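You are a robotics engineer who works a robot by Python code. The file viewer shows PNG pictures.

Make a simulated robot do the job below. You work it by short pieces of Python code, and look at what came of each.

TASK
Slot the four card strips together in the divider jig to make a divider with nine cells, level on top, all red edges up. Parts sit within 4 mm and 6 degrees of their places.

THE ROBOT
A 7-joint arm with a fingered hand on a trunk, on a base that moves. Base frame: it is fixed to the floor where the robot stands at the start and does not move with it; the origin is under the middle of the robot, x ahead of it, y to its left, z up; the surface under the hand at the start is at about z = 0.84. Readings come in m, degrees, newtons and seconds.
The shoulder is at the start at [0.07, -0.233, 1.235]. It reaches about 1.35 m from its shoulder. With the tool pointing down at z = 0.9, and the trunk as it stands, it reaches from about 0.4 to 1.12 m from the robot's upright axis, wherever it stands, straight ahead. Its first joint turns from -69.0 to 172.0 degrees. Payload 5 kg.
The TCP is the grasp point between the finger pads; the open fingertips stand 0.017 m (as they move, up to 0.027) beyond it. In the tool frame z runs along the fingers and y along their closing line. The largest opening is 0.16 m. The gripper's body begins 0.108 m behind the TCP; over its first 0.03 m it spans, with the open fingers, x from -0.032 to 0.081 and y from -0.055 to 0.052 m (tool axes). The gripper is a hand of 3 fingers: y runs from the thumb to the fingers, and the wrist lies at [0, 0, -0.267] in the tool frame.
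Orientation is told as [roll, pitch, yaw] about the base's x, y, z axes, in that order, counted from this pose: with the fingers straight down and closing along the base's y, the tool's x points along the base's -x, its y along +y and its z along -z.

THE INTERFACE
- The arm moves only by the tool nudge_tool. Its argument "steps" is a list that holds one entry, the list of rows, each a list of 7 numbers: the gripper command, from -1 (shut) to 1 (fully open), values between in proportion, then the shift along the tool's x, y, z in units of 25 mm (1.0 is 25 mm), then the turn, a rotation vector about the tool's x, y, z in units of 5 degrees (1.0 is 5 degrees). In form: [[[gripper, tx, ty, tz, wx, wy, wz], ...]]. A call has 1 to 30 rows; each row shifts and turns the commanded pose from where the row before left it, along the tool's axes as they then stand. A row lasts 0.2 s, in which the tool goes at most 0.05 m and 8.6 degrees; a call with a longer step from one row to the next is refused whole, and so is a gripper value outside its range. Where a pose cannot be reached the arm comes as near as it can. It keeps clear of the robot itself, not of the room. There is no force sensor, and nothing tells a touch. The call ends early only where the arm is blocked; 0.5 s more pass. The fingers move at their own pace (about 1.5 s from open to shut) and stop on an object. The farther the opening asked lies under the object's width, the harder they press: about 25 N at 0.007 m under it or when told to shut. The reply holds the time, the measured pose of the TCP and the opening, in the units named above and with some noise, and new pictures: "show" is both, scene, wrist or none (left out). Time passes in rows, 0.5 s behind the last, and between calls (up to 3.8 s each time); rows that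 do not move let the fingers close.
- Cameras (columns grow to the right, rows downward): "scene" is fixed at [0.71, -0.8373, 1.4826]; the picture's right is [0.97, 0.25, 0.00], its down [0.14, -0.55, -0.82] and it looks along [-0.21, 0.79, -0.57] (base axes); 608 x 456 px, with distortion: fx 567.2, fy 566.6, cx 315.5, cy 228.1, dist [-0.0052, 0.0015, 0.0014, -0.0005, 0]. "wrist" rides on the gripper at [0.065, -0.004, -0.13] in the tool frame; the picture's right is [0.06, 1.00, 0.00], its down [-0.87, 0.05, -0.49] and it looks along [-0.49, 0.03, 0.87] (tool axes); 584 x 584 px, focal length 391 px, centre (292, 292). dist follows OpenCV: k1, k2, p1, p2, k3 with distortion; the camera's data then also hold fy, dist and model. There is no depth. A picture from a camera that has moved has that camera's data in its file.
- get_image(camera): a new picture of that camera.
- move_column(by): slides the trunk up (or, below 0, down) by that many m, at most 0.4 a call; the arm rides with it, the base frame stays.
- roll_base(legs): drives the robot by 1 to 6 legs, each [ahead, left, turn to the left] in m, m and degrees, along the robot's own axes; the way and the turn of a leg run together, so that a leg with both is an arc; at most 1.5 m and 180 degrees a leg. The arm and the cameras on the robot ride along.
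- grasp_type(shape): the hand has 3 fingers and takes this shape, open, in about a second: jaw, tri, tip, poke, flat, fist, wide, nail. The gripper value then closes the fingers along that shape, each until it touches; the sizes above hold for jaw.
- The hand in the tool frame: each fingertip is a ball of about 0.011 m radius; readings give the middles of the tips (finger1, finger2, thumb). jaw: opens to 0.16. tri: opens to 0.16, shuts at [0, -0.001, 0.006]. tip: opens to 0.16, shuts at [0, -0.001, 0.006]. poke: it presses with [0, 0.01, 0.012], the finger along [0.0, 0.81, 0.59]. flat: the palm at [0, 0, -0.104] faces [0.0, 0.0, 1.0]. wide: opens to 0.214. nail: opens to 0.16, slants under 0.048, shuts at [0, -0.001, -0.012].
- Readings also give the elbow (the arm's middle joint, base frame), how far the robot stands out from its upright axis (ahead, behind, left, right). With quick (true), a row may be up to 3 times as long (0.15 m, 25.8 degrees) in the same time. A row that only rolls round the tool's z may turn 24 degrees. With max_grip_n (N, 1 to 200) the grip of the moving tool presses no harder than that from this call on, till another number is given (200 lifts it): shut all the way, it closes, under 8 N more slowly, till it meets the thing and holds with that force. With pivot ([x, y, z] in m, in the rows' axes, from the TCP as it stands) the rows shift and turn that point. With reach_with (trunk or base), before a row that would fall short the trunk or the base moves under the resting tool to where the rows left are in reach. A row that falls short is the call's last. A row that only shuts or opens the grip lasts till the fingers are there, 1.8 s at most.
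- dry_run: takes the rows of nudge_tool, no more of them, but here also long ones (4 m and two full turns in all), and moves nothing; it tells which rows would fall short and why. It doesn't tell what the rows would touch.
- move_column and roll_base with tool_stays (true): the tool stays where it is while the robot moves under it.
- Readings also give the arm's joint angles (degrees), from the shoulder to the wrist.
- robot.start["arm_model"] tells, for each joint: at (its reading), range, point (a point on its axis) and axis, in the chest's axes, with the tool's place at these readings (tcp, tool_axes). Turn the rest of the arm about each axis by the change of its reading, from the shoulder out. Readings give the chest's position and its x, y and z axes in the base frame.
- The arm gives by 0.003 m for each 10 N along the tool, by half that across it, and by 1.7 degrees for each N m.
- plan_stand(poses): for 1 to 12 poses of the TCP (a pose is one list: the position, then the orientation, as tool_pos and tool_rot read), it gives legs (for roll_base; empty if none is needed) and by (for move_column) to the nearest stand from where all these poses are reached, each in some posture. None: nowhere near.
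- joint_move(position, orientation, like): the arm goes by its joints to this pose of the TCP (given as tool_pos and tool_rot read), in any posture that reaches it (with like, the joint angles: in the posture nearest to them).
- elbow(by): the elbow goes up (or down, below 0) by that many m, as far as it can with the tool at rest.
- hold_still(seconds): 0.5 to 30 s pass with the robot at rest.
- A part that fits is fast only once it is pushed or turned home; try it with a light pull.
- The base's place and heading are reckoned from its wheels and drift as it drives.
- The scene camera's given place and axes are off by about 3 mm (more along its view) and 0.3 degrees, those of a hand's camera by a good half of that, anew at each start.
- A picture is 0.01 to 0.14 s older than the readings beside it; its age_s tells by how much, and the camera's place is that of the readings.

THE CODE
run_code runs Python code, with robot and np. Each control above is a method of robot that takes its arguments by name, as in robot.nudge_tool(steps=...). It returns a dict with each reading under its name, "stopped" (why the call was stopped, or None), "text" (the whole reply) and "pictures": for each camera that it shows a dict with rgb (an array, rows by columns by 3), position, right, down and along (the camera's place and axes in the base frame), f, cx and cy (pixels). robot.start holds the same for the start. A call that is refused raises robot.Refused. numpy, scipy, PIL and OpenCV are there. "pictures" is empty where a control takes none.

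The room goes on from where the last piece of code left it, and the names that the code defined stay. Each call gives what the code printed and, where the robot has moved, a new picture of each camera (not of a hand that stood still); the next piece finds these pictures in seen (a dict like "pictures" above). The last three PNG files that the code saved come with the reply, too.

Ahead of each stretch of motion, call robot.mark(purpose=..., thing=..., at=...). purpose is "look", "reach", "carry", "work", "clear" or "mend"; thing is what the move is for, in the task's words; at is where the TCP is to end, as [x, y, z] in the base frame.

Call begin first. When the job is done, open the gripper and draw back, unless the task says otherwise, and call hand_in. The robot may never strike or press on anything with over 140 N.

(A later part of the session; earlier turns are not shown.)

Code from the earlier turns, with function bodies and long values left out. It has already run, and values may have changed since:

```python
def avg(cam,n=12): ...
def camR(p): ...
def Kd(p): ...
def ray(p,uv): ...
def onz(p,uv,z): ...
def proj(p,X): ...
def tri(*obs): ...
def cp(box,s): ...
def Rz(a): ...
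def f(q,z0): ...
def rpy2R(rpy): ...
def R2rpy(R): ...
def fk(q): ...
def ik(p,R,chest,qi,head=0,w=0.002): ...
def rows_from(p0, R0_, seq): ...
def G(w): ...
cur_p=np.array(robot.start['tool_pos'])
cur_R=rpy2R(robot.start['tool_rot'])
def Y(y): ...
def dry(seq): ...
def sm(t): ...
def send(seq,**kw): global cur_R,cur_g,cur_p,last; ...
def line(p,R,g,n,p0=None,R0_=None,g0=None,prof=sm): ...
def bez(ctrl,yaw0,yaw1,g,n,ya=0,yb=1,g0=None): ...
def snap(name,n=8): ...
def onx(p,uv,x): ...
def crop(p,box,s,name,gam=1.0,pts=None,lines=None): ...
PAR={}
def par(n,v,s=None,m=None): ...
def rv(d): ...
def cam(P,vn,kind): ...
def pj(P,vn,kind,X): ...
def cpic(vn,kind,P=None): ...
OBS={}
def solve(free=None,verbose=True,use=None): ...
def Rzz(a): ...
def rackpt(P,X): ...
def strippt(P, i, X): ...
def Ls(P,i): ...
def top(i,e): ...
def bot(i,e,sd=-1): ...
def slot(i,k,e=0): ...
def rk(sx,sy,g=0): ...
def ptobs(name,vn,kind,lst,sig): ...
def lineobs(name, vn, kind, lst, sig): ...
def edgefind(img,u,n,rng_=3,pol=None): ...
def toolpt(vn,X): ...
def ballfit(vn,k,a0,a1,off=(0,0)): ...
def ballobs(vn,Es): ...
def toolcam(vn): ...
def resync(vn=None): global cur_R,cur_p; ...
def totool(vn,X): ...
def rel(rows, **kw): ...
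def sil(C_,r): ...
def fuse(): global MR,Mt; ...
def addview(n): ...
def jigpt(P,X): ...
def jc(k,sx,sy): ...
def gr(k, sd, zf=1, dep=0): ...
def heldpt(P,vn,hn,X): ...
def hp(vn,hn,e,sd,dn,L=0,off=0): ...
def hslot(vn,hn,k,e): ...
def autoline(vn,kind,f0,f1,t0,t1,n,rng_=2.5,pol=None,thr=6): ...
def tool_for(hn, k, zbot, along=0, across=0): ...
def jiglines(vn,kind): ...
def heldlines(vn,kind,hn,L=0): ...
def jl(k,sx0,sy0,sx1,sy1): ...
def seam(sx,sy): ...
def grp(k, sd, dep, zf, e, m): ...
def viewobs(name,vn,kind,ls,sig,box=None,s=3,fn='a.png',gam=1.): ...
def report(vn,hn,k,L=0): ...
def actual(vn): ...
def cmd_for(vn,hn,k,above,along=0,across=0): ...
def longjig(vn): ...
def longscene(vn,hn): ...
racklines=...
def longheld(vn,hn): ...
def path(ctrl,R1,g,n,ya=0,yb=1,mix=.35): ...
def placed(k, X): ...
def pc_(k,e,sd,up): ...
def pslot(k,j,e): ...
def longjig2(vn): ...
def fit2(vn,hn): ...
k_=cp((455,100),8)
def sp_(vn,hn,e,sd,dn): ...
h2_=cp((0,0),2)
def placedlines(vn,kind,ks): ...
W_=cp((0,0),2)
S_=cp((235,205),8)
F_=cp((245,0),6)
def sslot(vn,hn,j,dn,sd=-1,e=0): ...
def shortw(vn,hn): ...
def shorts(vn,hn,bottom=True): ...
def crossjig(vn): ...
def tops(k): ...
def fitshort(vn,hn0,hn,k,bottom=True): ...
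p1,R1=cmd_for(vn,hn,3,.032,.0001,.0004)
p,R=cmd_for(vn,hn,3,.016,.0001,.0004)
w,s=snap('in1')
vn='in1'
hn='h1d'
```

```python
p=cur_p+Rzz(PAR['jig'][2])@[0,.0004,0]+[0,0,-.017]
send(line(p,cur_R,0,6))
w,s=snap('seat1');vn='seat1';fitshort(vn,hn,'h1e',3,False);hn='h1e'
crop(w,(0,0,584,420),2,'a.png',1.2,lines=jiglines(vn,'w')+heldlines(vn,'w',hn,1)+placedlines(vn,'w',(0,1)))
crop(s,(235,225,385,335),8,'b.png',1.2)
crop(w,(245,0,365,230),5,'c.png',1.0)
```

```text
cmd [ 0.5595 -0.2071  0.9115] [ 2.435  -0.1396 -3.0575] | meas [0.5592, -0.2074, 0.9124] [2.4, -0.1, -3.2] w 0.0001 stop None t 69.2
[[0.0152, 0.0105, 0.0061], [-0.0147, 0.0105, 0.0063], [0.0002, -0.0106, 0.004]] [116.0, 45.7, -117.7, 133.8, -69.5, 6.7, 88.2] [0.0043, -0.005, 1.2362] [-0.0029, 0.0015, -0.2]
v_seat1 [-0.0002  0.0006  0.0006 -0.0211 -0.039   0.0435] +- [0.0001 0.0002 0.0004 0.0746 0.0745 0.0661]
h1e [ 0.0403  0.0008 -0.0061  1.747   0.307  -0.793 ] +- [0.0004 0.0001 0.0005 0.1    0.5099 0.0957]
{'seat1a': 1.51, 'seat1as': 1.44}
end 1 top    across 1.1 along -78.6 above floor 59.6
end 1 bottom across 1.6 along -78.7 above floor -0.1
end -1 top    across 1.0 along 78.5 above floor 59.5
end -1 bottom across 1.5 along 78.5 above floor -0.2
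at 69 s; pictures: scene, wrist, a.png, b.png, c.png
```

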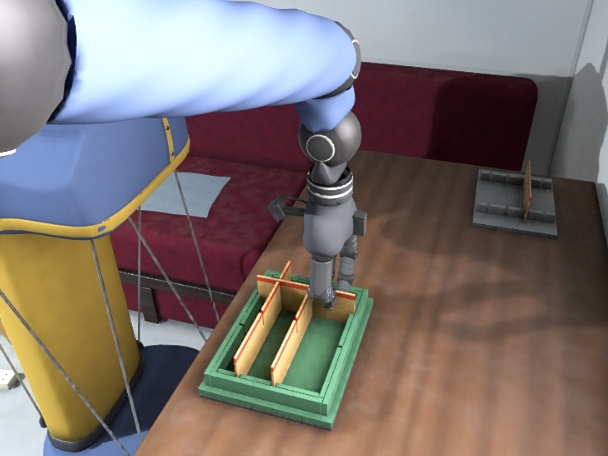

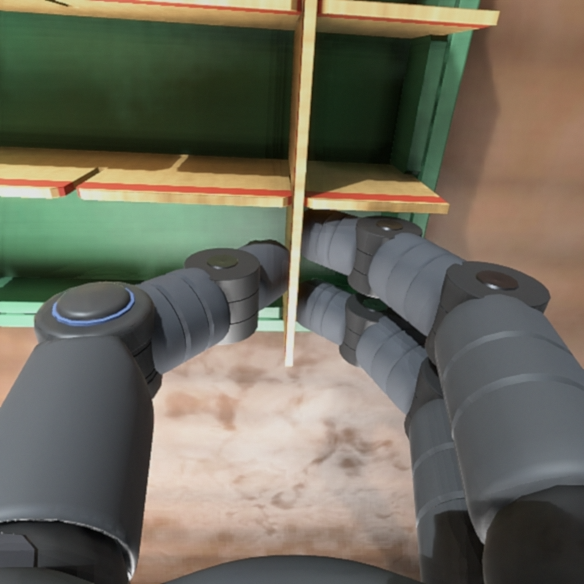

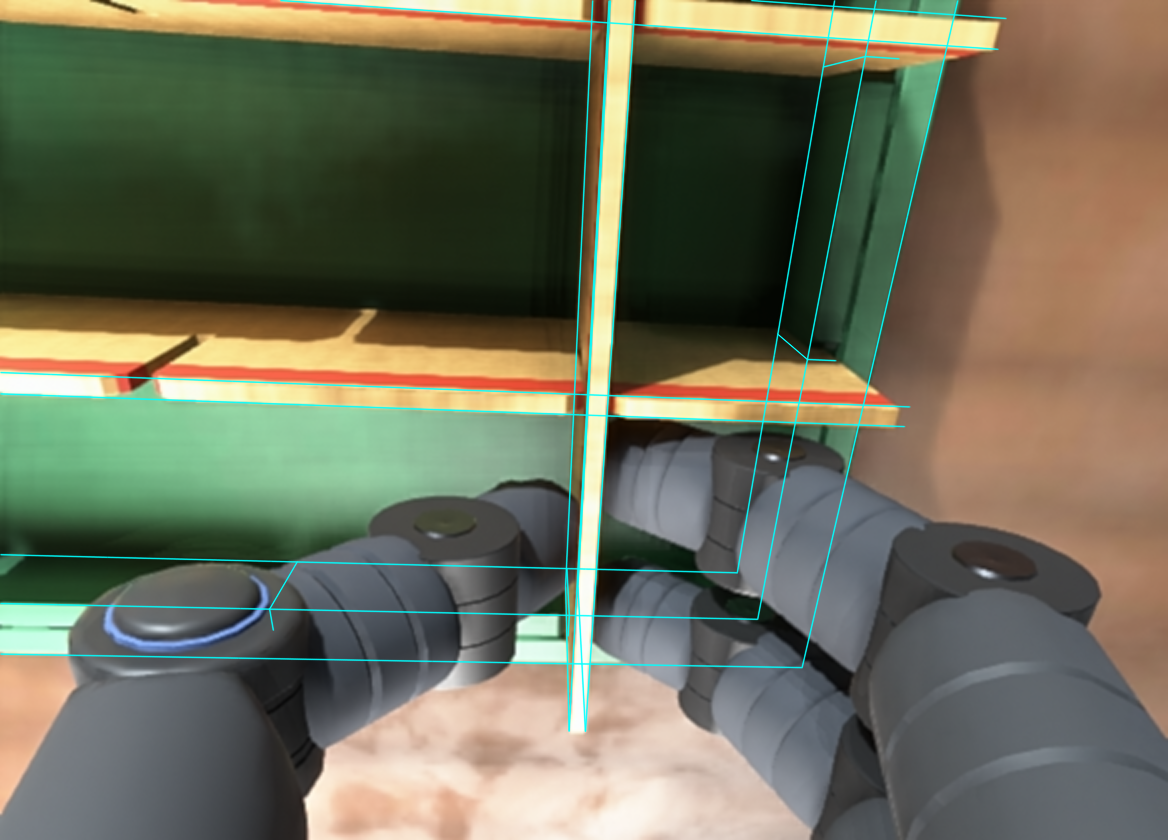

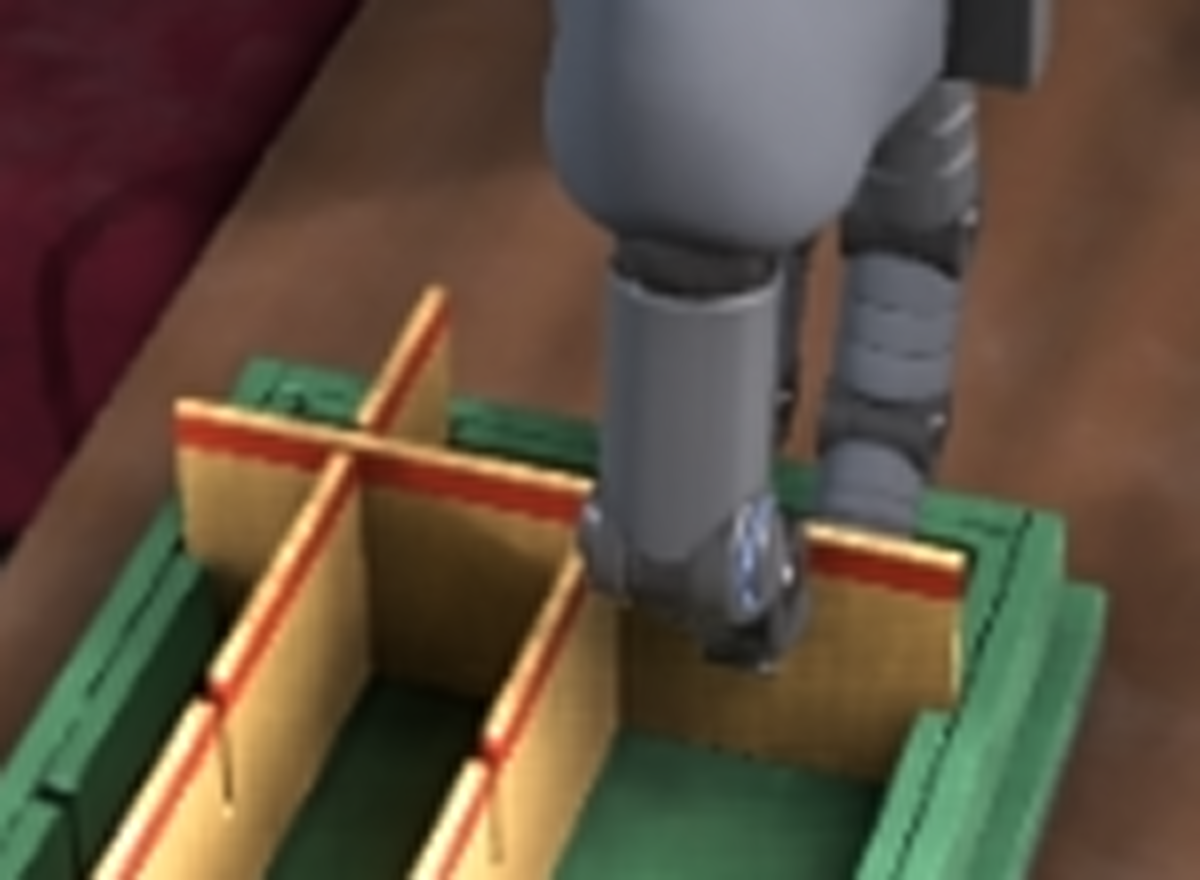

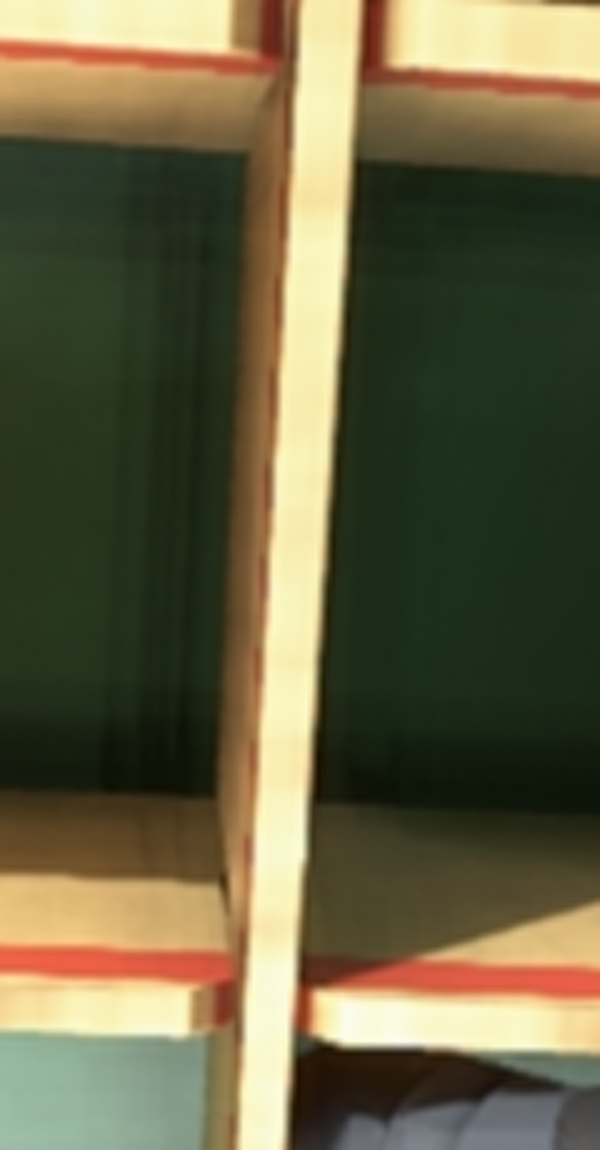

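```python
par('s7',PAR['s3'].copy(),[.001,.001,1,4])
lineobs('s7a','pre1','w',[(top(7,-1),top(7,1),[h2_(191,5),h2_(272,545)])],.7)
ptobs('s7b','lift1','s',[(top(7,-1),k_(602,783)),(top(7,1),k_(596,485)),(bot(7,-1,0),k_(556,978))],.5)
solve(free=['s7'],use=['s7a','s7b'])
robot.mark(purpose='clear',thing='first short card strip',at=list(cur_p+[0,0,.042]))
send([(cur_p.copy(),cur_R,.016)]+line(cur_p+[0,0,.042],cur_R,.016,4,g0=.016,prof=lambda t:t**1.5))
g3=strippt(PAR,7,[0,.041,PAR['dim'][2]])[0];yaw3=PAR['rack'][2]+PAR['s7'][2]+90;print(g3,yaw3)
robot.mark(purpose='reach',thing='second short card strip',at=[g3[0],g3[1],.902])
seq=path([cur_p+[0.01,0.01,.07],[g3[0]-.02,g3[1]-.04,1.04],[g3[0],g3[1],.942]],[0,0,yaw3],.016,22,0.04,.95)
send(seq)
w,s=snap('pre3');addview('pre3');vn='pre3'
crop(w,(100,0,500,400),3,'a.png',.7,lines=racklines(vn,(7,)));crop(s,(215,245,375,405),7,'b.png',1.2)
print(totool(vn,top(7,-1)(PAR)),totool(vn,top(7,1)(PAR)))
```

```text
s7 [ 0.0185 -0.0103 -0.2555 -0.701 ] +- [0.0007 0.0008 0.2012 0.7054]
{'s7a': 0.26, 's7b': 0.97}
cmd [ 0.5595 -0.2071  0.9535] [ 2.435  -0.1396 -3.0575] | meas [0.5598, -0.2073, 0.9548] [2.4, -0.3, -3.0] w 0.0165 stop None t 71.5
[[0.0148, 0.0181, 0.006], [-0.0157, 0.0177, 0.0073], [-0.0002, -0.02, 0.0045]] [120.1, 46.1, -116.1, 134.1, -71.0, 11.8, 88.5] [0.0053, -0.0051, 1.2341] [-0.0029, 0.0015, -0.2]
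[0.8672 0.2881 0.908 ] 88.31747814645863
max step 43.65035531535846 5.470505877782824
cmd [0.8672 0.2881 0.942 ] [ 0.      0.     88.3175] | meas [0.8661, 0.2882, 0.9417] [-0.2, -0.2, 88.4] w 0.0164 stop None t 77.1
[[0.0149, 0.0192, 0.0059], [-0.0157, 0.0177, 0.0073], [-0.0002, -0.02, 0.0045]] [110.0, -17.1, -123.5, 55.4, -66.7, 37.3, -13.7] [0.0067, 0.0001, 1.2341] [-0.0029, 0.0015, -0.2]
[[ 0.1194 -0.0003  0.0339]] [[-0.0377 -0.0005  0.0343]]
at 77 s; pictures: scene, wrist, a.png, b.png
```

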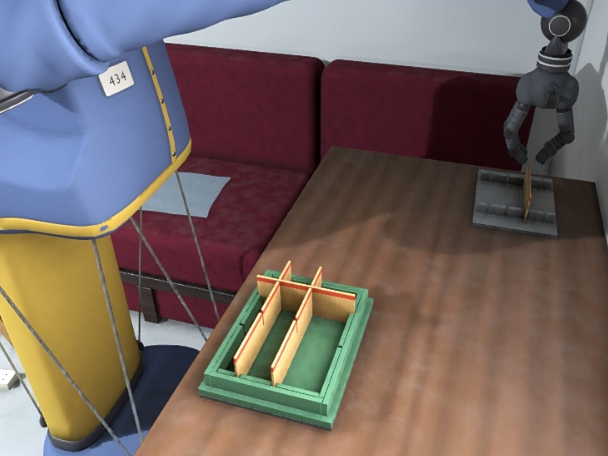

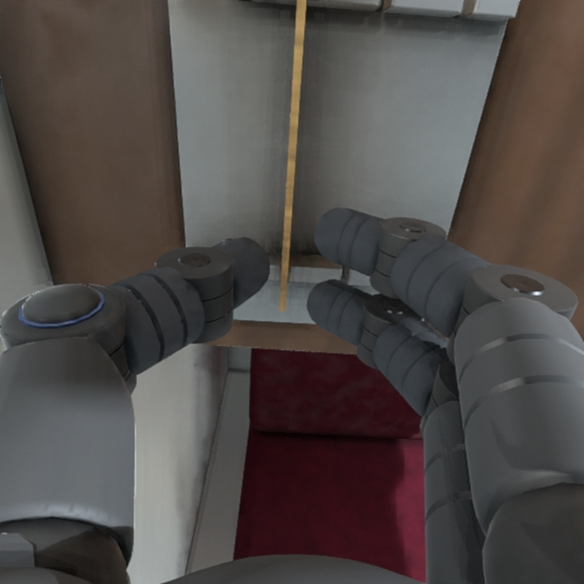

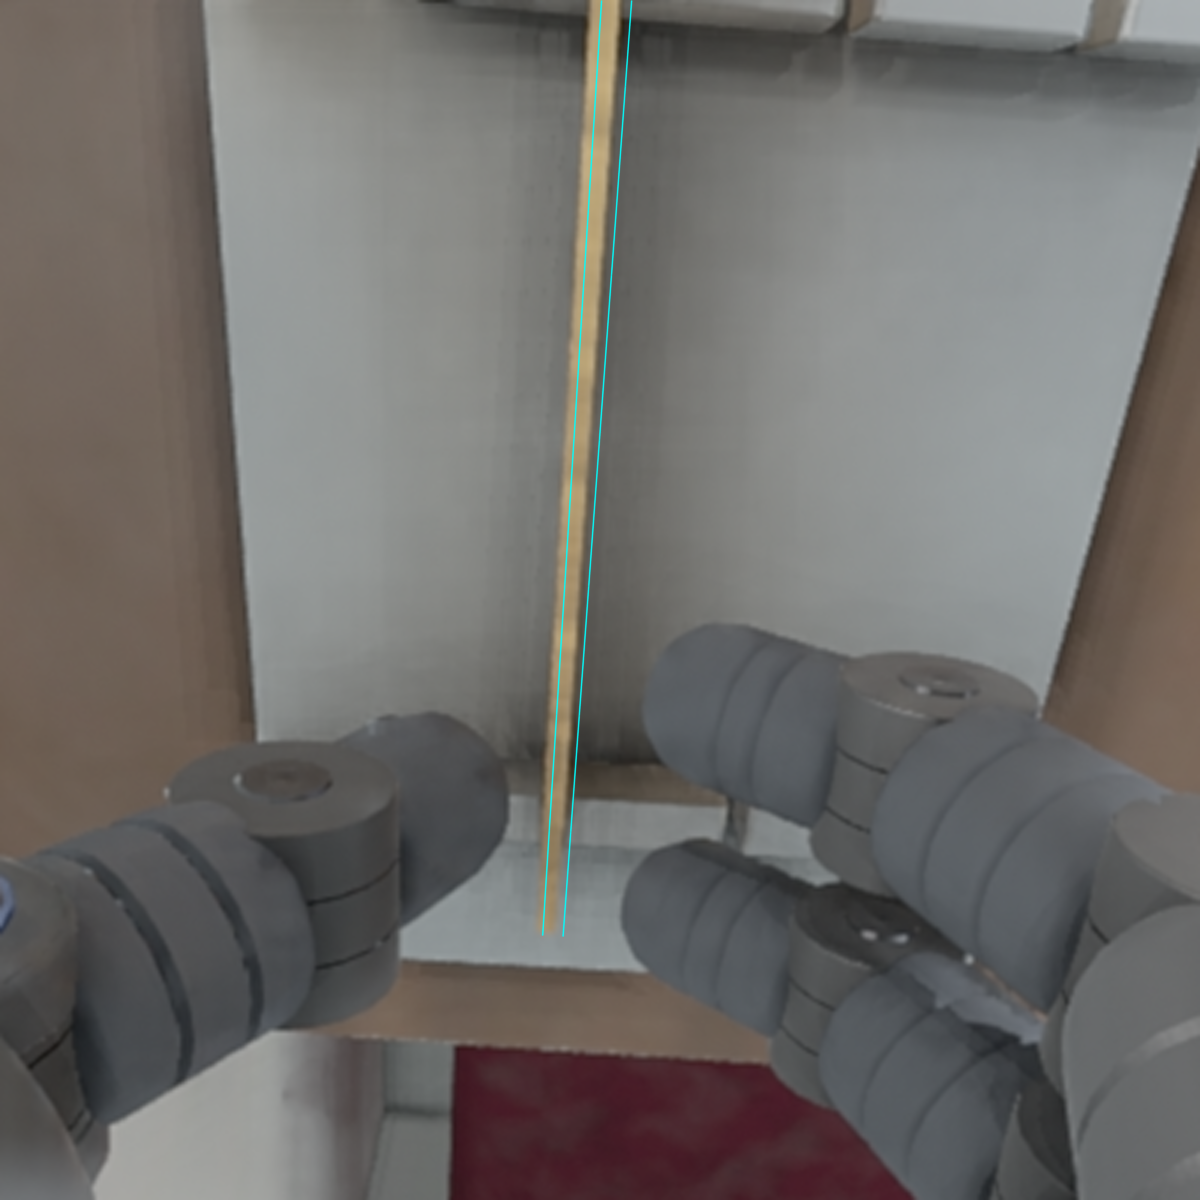

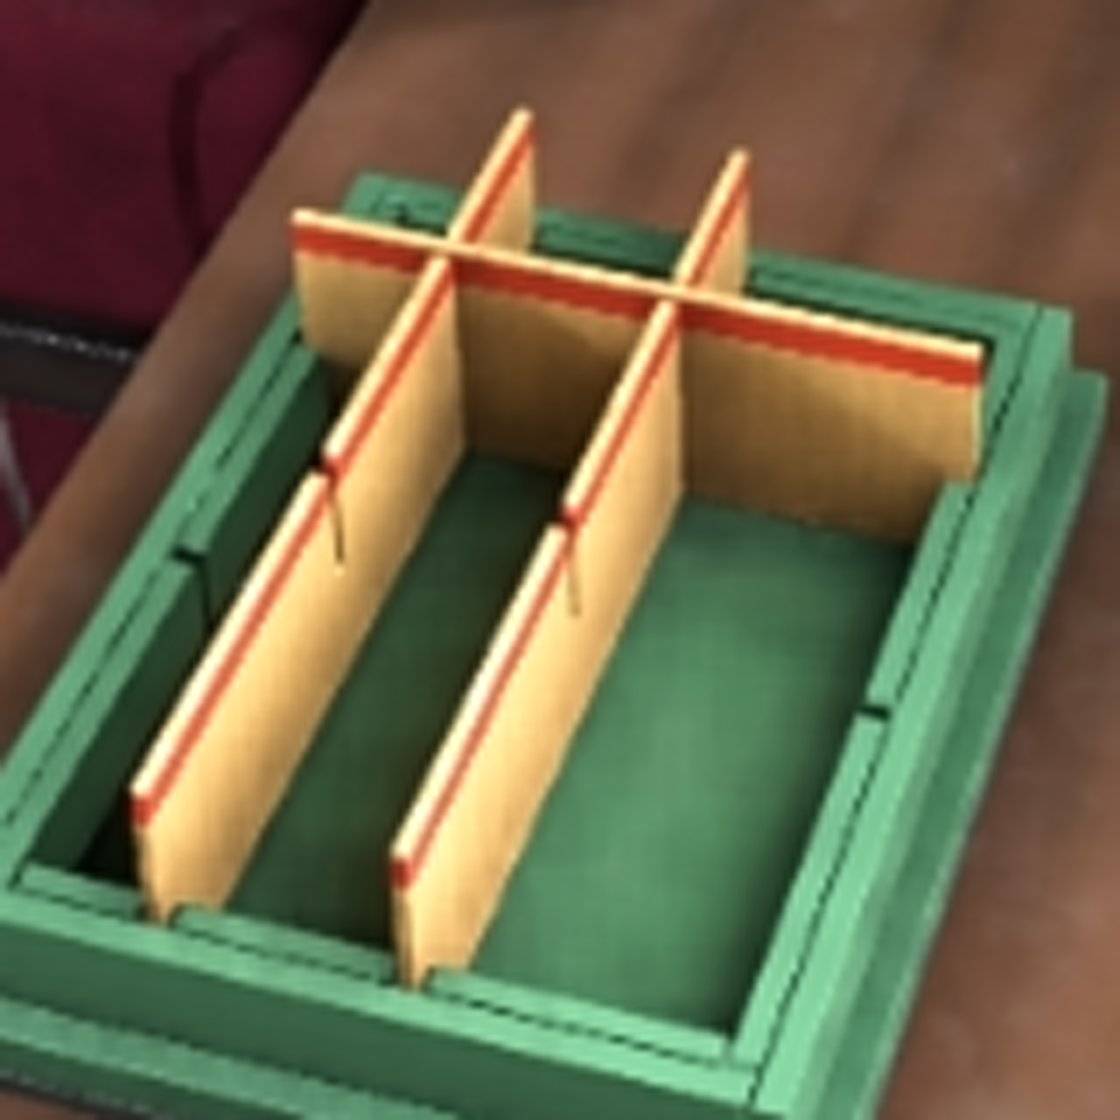

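```python
pg=cur_p+[.0013,0,-.040]
send(line(pg,cur_R,.016,6)+[(pg,cur_R,0)]*2,max_grip_n=12)
ft=last['fingertips']
if ft[0][1]-ft[2][1]<.0225:
    robot.mark(purpose='carry',thing='second short card strip',at=[.557,-.278,.912])
    send(line(cur_p+[0,0,.06],cur_R,0,6,prof=lambda t:.5*sm(t)+.5*t*t))
w,s=snap('lift3');addview('lift3');vn='lift3'
crop(w,(200,0,400,400),3,'a.png',.7);crop(s,(480,100,590,230),8,'b.png',.6)
```

```text
cmd [0.8685 0.2881 0.902 ] [ 0.      0.     88.3175] | meas [0.8671, 0.2887, 0.9015] [-0.1, -0.2, 88.5] w 0.0 stop None t 80.1
[[0.0137, 0.0102, 0.006], [-0.0149, 0.01, 0.0061], [-0.0006, -0.0109, 0.0054]] [107.2, -17.3, -124.2, 54.9, -65.3, 35.2, -13.4] [0.0067, 0.0002, 1.2341] [-0.0029, 0.0015, -0.2]
cmd [0.8685 0.2881 0.962 ] [ 0.      0.     88.3175] | meas [0.8682, 0.2882, 0.9607] [-0.1, -0.2, 88.4] w 0.0 stop None t 81.6
[[0.015, 0.0114, 0.0064], [-0.0149, 0.01, 0.0061], [-0.0006, -0.0109, 0.0054]] [111.0, -17.2, -123.1, 54.5, -68.0, 38.4, -14.9] [0.0064, 0.0002, 1.2341] [-0.0029, 0.0015, -0.2]
at 82 s; pictures: scene, wrist, a.png, b.png
```

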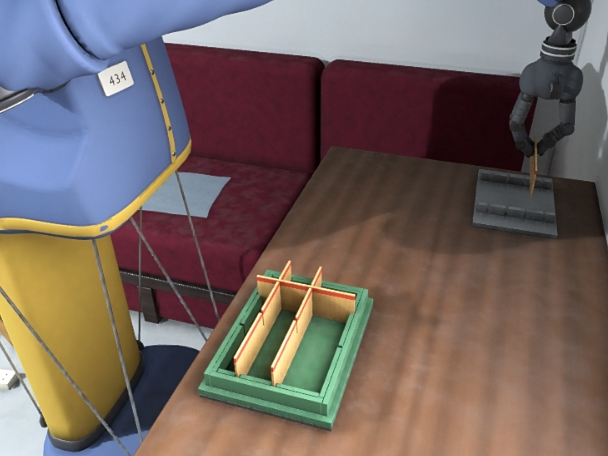

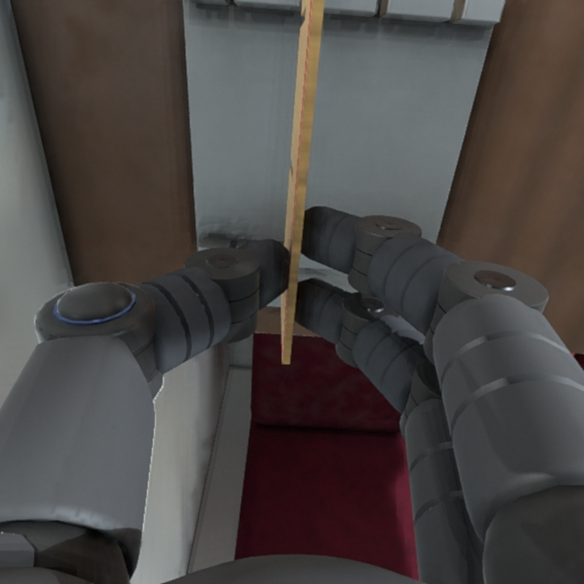

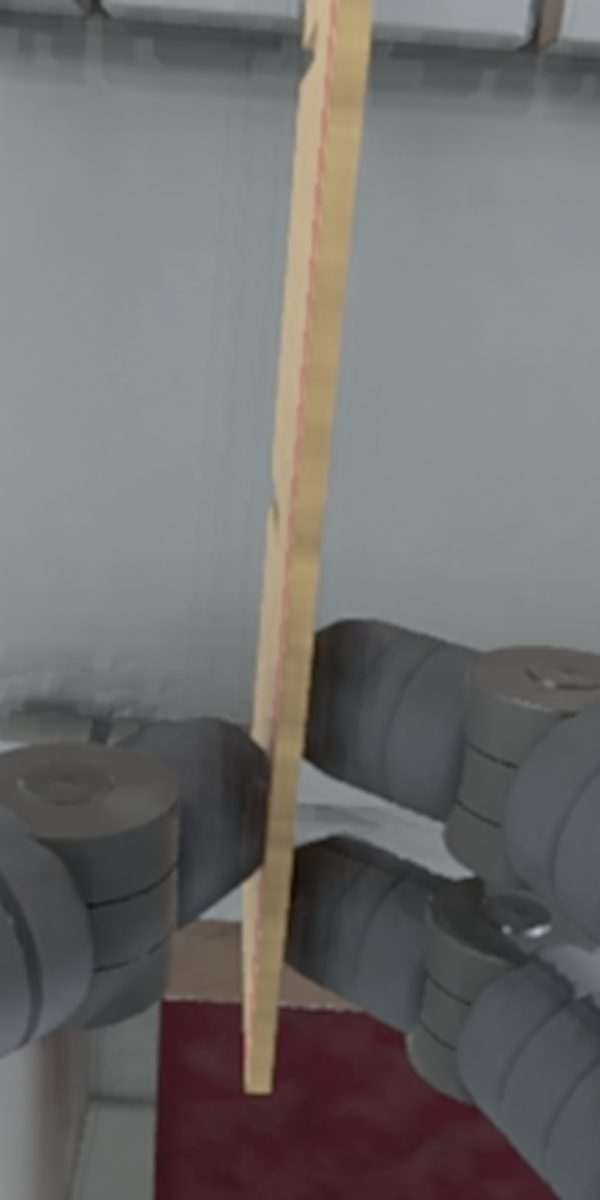

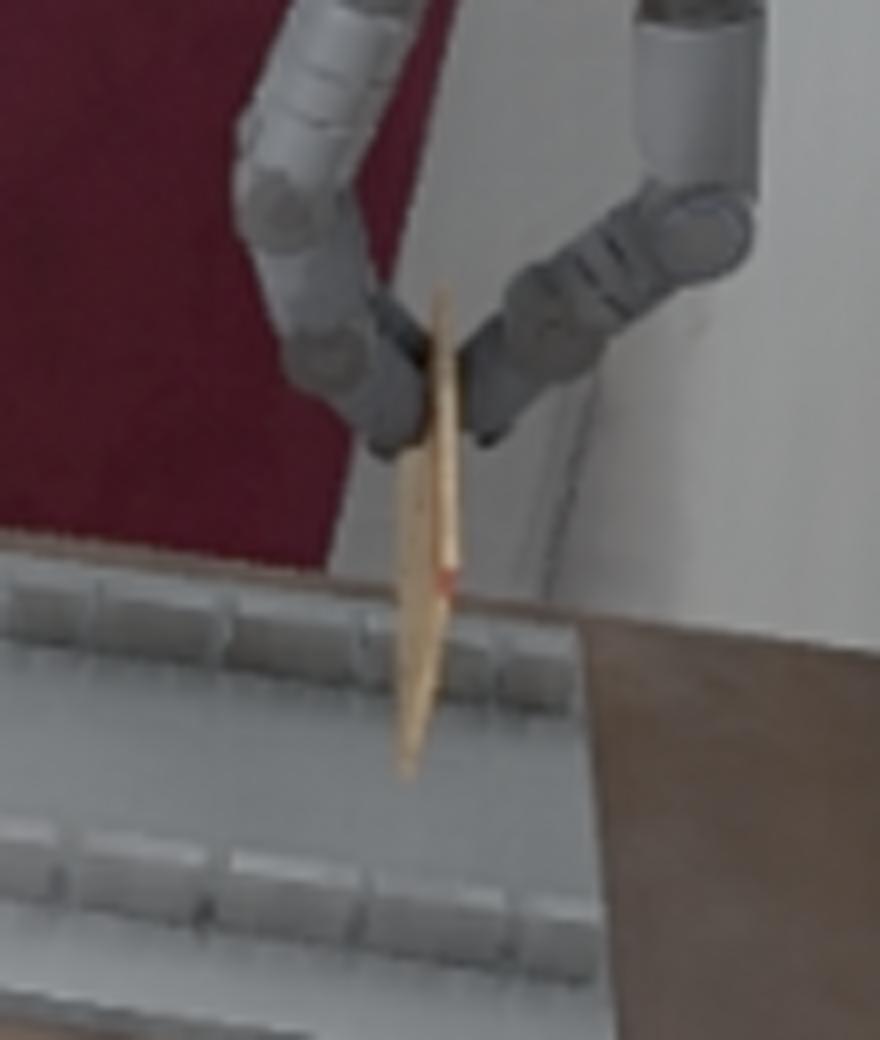

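```python
W_=cp((200,0),3);k_=cp((480,100),8);S_=cp((215,245),7)
par('h3',[.0408,0,-.006,3,0,0],[.001,.002,.002,4,1,2]);par('h3x',[0],[1]);hn='h3'
ptobs('lift3w',vn,'w',[(sp_(vn,hn,-1,0,0),W_(258,1094))],.6)
lineobs('lift3l',vn,'w',[(sp_(vn,hn,1,1,0),sp_(vn,hn,-1,1,0),[W_(373,5),W_(319,600),W_(276,1050)]),(sp_(vn,hn,1,-1,0),sp_(vn,hn,-1,-1,0),[W_(339,5),W_(288,600)]),(sp_(vn,hn,1,-1,1),sp_(vn,hn,-1,-1,1),[W_(304,5),W_(261,600),W_(253,710)])],.5)
ptobs('lift3s',vn,'s',[(sp_(vn,hn,1,0,0),k_(448,570)),(sp_(vn,hn,1,0,1),k_(407,781)),(sp_(vn,hn,-1,0,0),k_(442,284))],.5)
solve(free=[hn],verbose=[hn],use=['lift3w','lift3l','lift3s'])
p,R=tool_for(hn,2,PAR['zt'][0]+PAR['jh'][0]+.071)
seq=path([cur_p+[-.02,-.04,.07],[p[0]+.01,p[1]+.04,1.07],p],R,0,24,0.05,.92)
send(seq)
w,s=snap('hov3');addview('hov3');vn='hov3'
crop(w,(0,0,584,420),2,'a.png',1.2,lines=jiglines(vn,'w')+heldlines(vn,'w',hn,1)+placedlines(vn,'w',(0,1)))
crop(s,(220,235,370,355),8,'b.png',1.2)
crop(w,(245,0,365,220),6,'c.png',1.0)
```

```text
h3 [ 0.0408  0.0018 -0.0054  2.0778 -0.2144  0.6415] +- [0.0008 0.0001 0.0007 0.1432 0.3732 0.0834]
{'lift3w': 0.42, 'lift3l': 0.84, 'lift3s': 0.68}
max step 43.76787855456681 5.163574602166828
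cmd [ 0.557  -0.2786  0.9842] [ 2.079   0.2027 -1.5654] | meas [0.5569, -0.2771, 0.9847] [1.8, 0.2, -1.2] w 0.0 stop None t 87.3
[[0.0151, 0.0099, 0.0065], [-0.0149, 0.01, 0.0061], [-0.0006, -0.0109, 0.0054]] [128.5, 52.5, -122.6, 133.8, -72.4, 16.0, 78.5] [0.0037, -0.006, 1.2342] [-0.0029, 0.0015, -0.2]
at 87 s; pictures: scene, wrist, a.png, b.png, c.png
```

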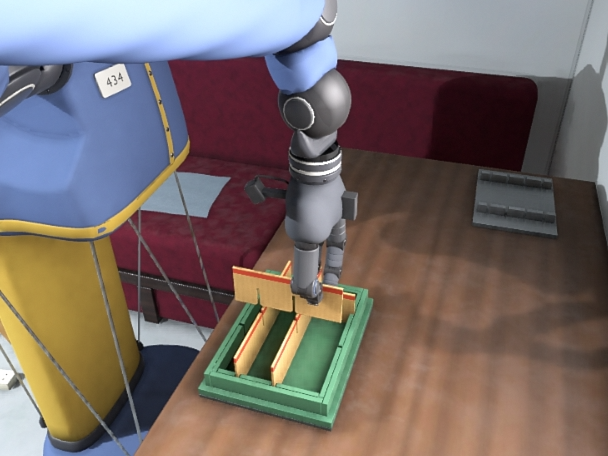

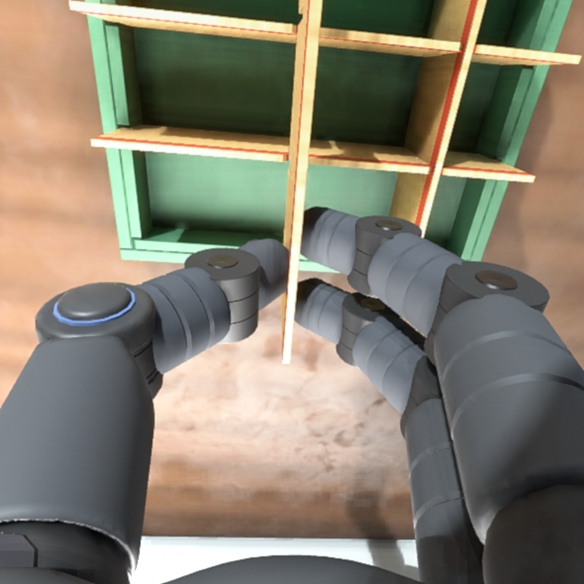

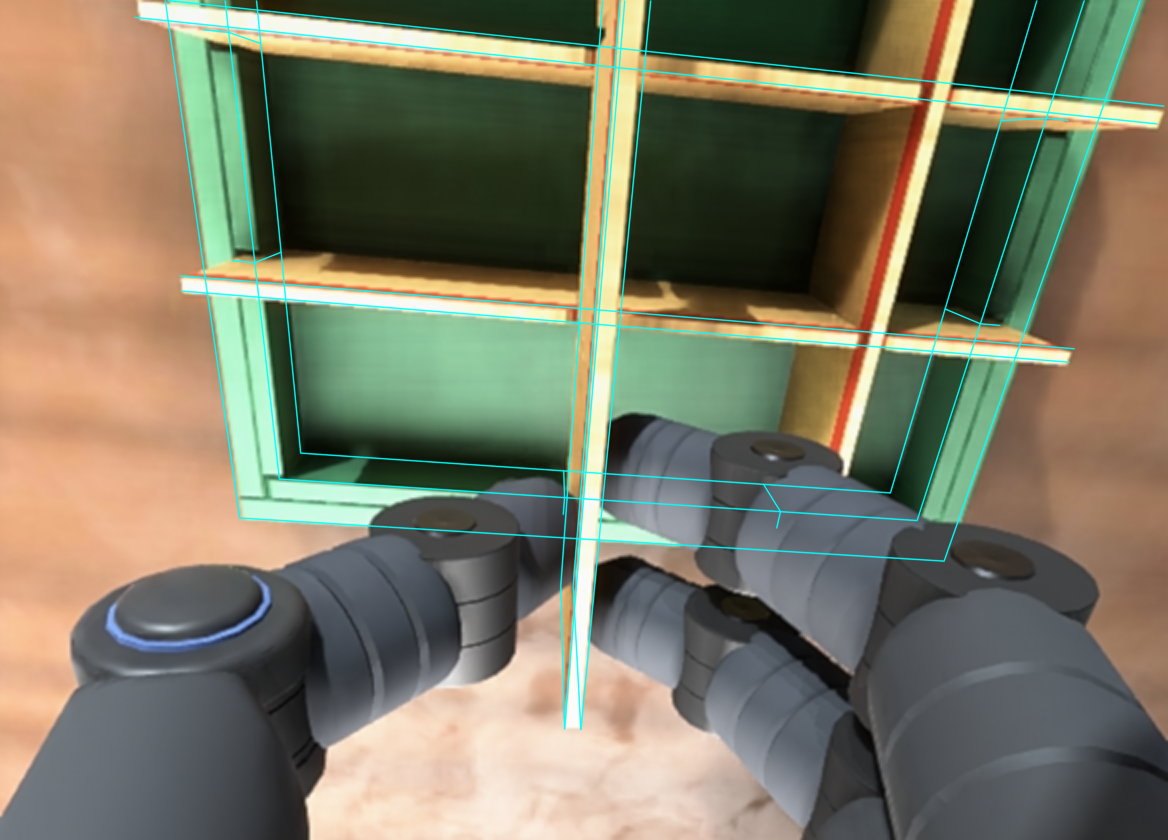

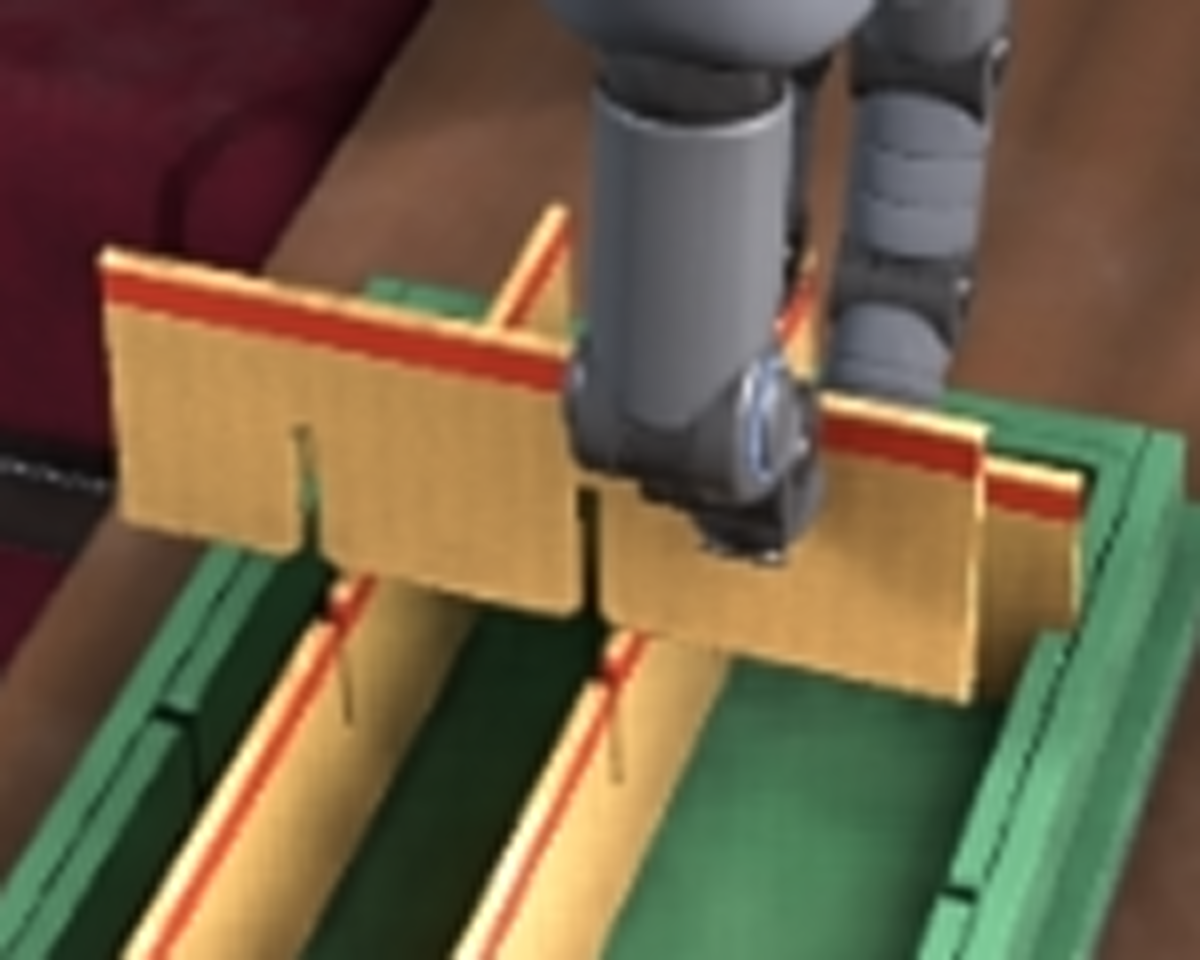

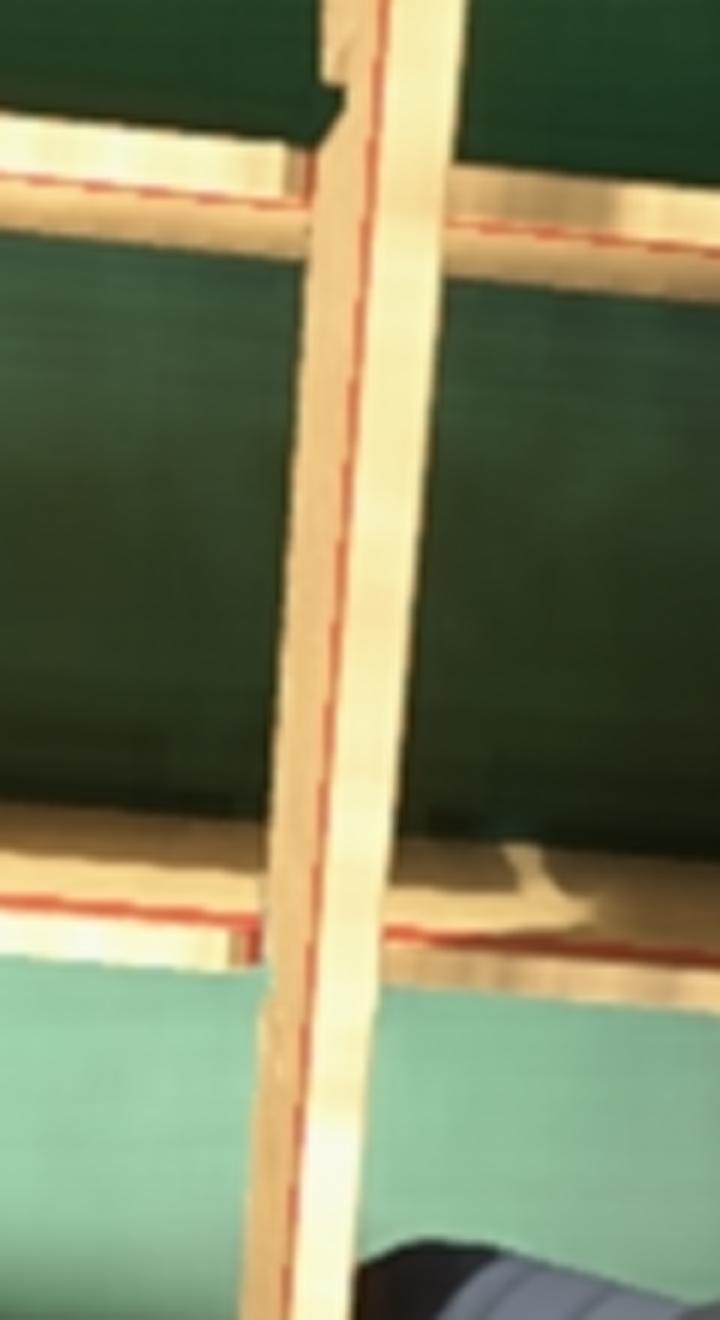

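```python
W_=cp((0,0),2);S_=cp((220,235),8);F_=cp((245,0),6)
par('h3b',PAR['h3'].copy(),[.001,.001,.002,3,2,2]);par('h3bx',[0],[1]);hn='h3b'
ptobs('hov3wp',vn,'w',[(sp_(vn,hn,-1,0,0),W_(573,728)),(pc_(0,1,0,1),W_(1160,118)),(pc_(1,1,0,1),W_(1069,357)),(pc_(0,-1,0,1),W_(138,10)),(pc_(1,-1,0,1),W_(182,285)),(pslot(0,0,-1),F_(283,172)),(pslot(1,0,-1),F_(229,949)),(jc('t',1,-1),W_(240,518))],.6)
ptobs('hov3sp',vn,'s',[(sp_(vn,hn,1,0,0),S_(103,255)),(sp_(vn,hn,1,-1,1),S_(122,518)),(sp_(vn,hn,-1,0,0),S_(986,432)),(sp_(vn,hn,-1,-1,1),S_(968,706)),(pslot(0,0,0),S_(329,614)),(pslot(1,0,0),S_(605,674))],.4)
lineobs('hov3m',vn,'w',[(sp_(vn,hn,1,1,0),sp_(vn,hn,-1,1,0),[F_(469,10),F_(357,1220),W_(583,710)]),(sp_(vn,hn,1,-1,1),sp_(vn,hn,-1,-1,1),[F_(320,10),F_(291,500),F_(242,1300)])],.6)
lineobs('hov3sl',vn,'s',[(sslot(vn,hn,2,.5,0),sslot(vn,hn,2,1,0),[S_(304,445),S_(310,520)]),(sslot(vn,hn,3,.5,0),sslot(vn,hn,3,1,0),[S_(588,505),S_(590,590)])],.3)
U=['hov3wp','hov3sp','hov3m','hov3sl']
solve(free=[hn,'v_hov3','p0','p1'],verbose=False,use=U)
def crossjig(vn):
    A_=lambda *a:autoline(vn,'w',*a)
    return [A_(*jl('t',-1,1,1,1),.38,.46,2),A_(*jl('t',-1,1,1,1),.7,.8,3),A_(*jl('t',-1,-1,1,-1),.36,.48,3),A_(*jl('t',-1,-1,1,-1),.65,.85,4),A_(*jl('t',1,-1,1,1),.02,.14,4),A_(*jl('i',1,-1,1,1),.04,.16,3,2),
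     A_(pc_(0,-1,-1,1),pc_(0,1,-1,1),.15,.36,4,2.5),A_(pc_(0,-1,-1,1),pc_(0,1,-1,1),.5,.65,4,2.5),A_(pc_(1,-1,1,1),pc_(1,1,1,1),.15,.38,4,2.5),A_(pc_(1,-1,1,1),pc_(1,1,1,1),.5,.65,4,2.5)]
def shorts(vn,hn,bottom=True):
    A_=lambda *a:autoline(vn,'s',*a)
    L=[A_(sp_(vn,hn,1,1,0),sp_(vn,hn,-1,1,0),.04,.25,5,1.2),A_(sp_(vn,hn,1,1,0),sp_(vn,hn,-1,1,0),.86,.96,2,1.2),A_(sp_(vn,hn,1,-1,0),sp_(vn,hn,1,-1,1),.2,.6,4,1.5)]
    if bottom:L+=[A_(sp_(vn,hn,1,-1,1),sp_(vn,hn,-1,-1,1),.03,.17,3,1.5),A_(sp_(vn,hn,1,-1,1),sp_(vn,hn,-1,-1,1),.78,.97,4,1.5)]
    return L
viewobs('hov3a',vn,'w',shortw(vn,hn)+crossjig(vn),.5,(0,0,584,380),2,'a.png')
viewobs('hov3as',vn,'s',shorts(vn,hn),.4,(220,235,370,355),6,'b.png')
solve(free=[hn,'v_hov3','p0','p1'],use=U+['hov3a','hov3as']);report(vn,hn,2,1);tops(2)
```

```text
p1 [ 0.     -0.0008 -0.0002 -0.3763 -0.0624 -0.0134] +- [0.0004 0.0002 0.0002 0.4059 0.0919 0.0495]
p0 [ 0.     -0.0009 -0.0002  0.0068 -0.0166 -0.0157] +- [0.0004 0.0002 0.0002 0.4059 0.0793 0.0494]
v_hov3 [-0.0005 -0.0007  0.     -0.0988  0.0349  0.0476] +- [0.0002 0.0002 0.0001 0.063  0.0694 0.0588]
h3b [ 0.0414  0.0012 -0.0069  2.161   0.7392  0.2741] +- [0.0003 0.0001 0.0003 0.0805 0.1873 0.0711]
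{'hov3wp': 1.21, 'hov3sp': 0.73, 'hov3m': 0.61, 'hov3sl': 1.02, 'hov3a': 0.33, 'hov3as': 0.33}
end 1 top    across -2.3 along -79.4 above floor 133.3
end 1 bottom across -2.8 along -80.5 above floor 73.6
end -1 top    across 0.0 along 77.7 above floor 130.7
end -1 bottom across -0.5 along 76.7 above floor 70.9
long 0 slot at [-41.9073 -15.4242  59.5724] groove -13.922843630430656
long 1 slot at [ 10.2809 -15.3017  59.5978] groove -13.922843630430656
at 87 s; pictures: a.png, b.png
```

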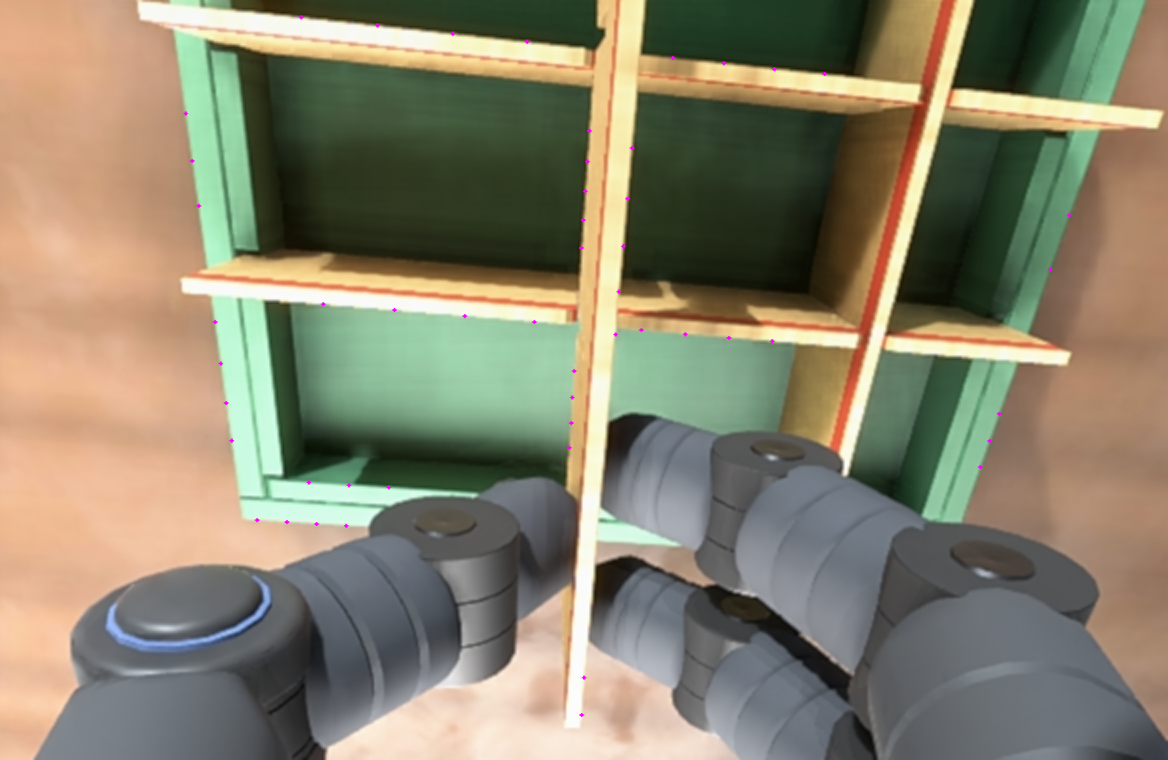

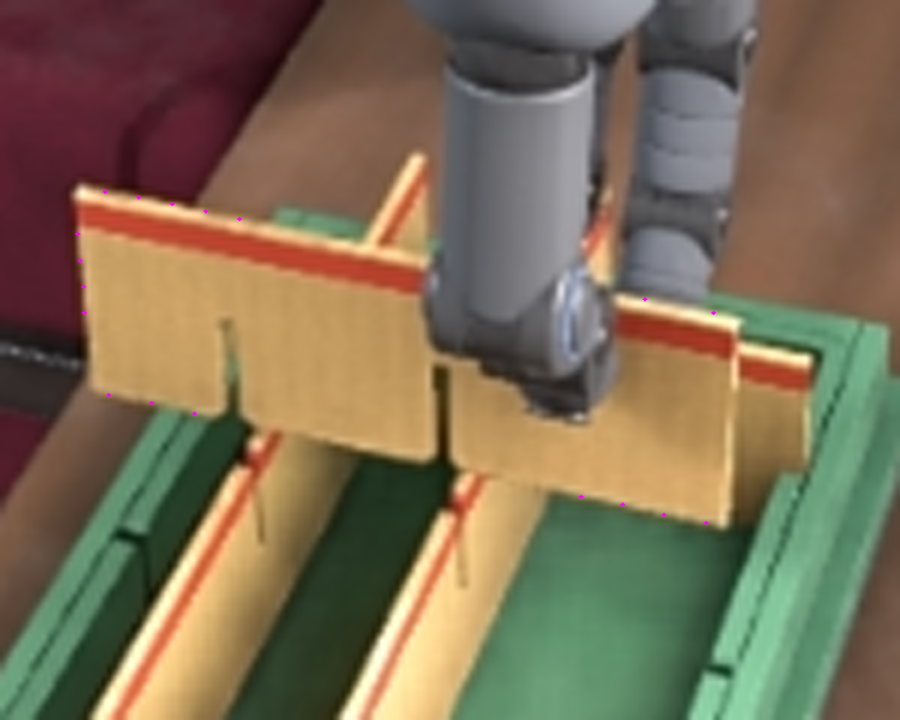

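```python
p1,R1=cmd_for(vn,hn,2,.064,.0003,-.0011);p,R=cmd_for(vn,hn,2,.034,.0003,-.0011)
send(line(p1,R1,0,3)+line(p,R,0,7,p1,R1))
w,s=snap('mid3');vn='mid3';fitshort(vn,hn,'h3c',2);hn='h3c'
crop(w,(0,0,584,420),2,'a.png',1.2,lines=jiglines(vn,'w')+heldlines(vn,'w',hn,1)+placedlines(vn,'w',(0,1)))
crop(s,(220,250,370,370),8,'b.png',1.2,lines=heldlines(vn,'s',hn,1))
crop(w,(245,0,365,220),5,'c.png',1.0)
```

```text
cmd [ 0.5583 -0.2791  0.9466] [ 2.5538 -0.7775 -2.4352] | meas [0.5588, -0.2795, 0.947] [2.5, -0.6, -2.3] w 0.0 stop None t 89.5
[[0.0151, 0.0099, 0.0065], [-0.0149, 0.01, 0.0061], [-0.0006, -0.0109, 0.0054]] [125.2, 53.2, -124.1, 134.1, -70.0, 10.8, 79.4] [0.0057, -0.0058, 1.235] [-0.0029, 0.0015, -0.2]
v_mid3 [-0.0008  0.0005  0.0002 -0.0545  0.0177  0.1219] +- [0.0001 0.0002 0.0001 0.0687 0.0681 0.0551]
h3c [ 0.041   0.0016 -0.0063  2.3398  0.2513  0.7739] +- [0.0003 0.0001 0.0003 0.0914 0.2502 0.095 ]
{'mid3a': 1.67, 'mid3as': 0.56}
end 1 top    across 0.4 along -77.8 above floor 93.3
end 1 bottom across 0.6 along -77.4 above floor 33.6
end -1 top    across -1.5 along 79.4 above floor 94.3
end -1 bottom across -1.3 along 79.7 above floor 34.6
at 90 s; pictures: scene, wrist, a.png, b.png, c.png
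```

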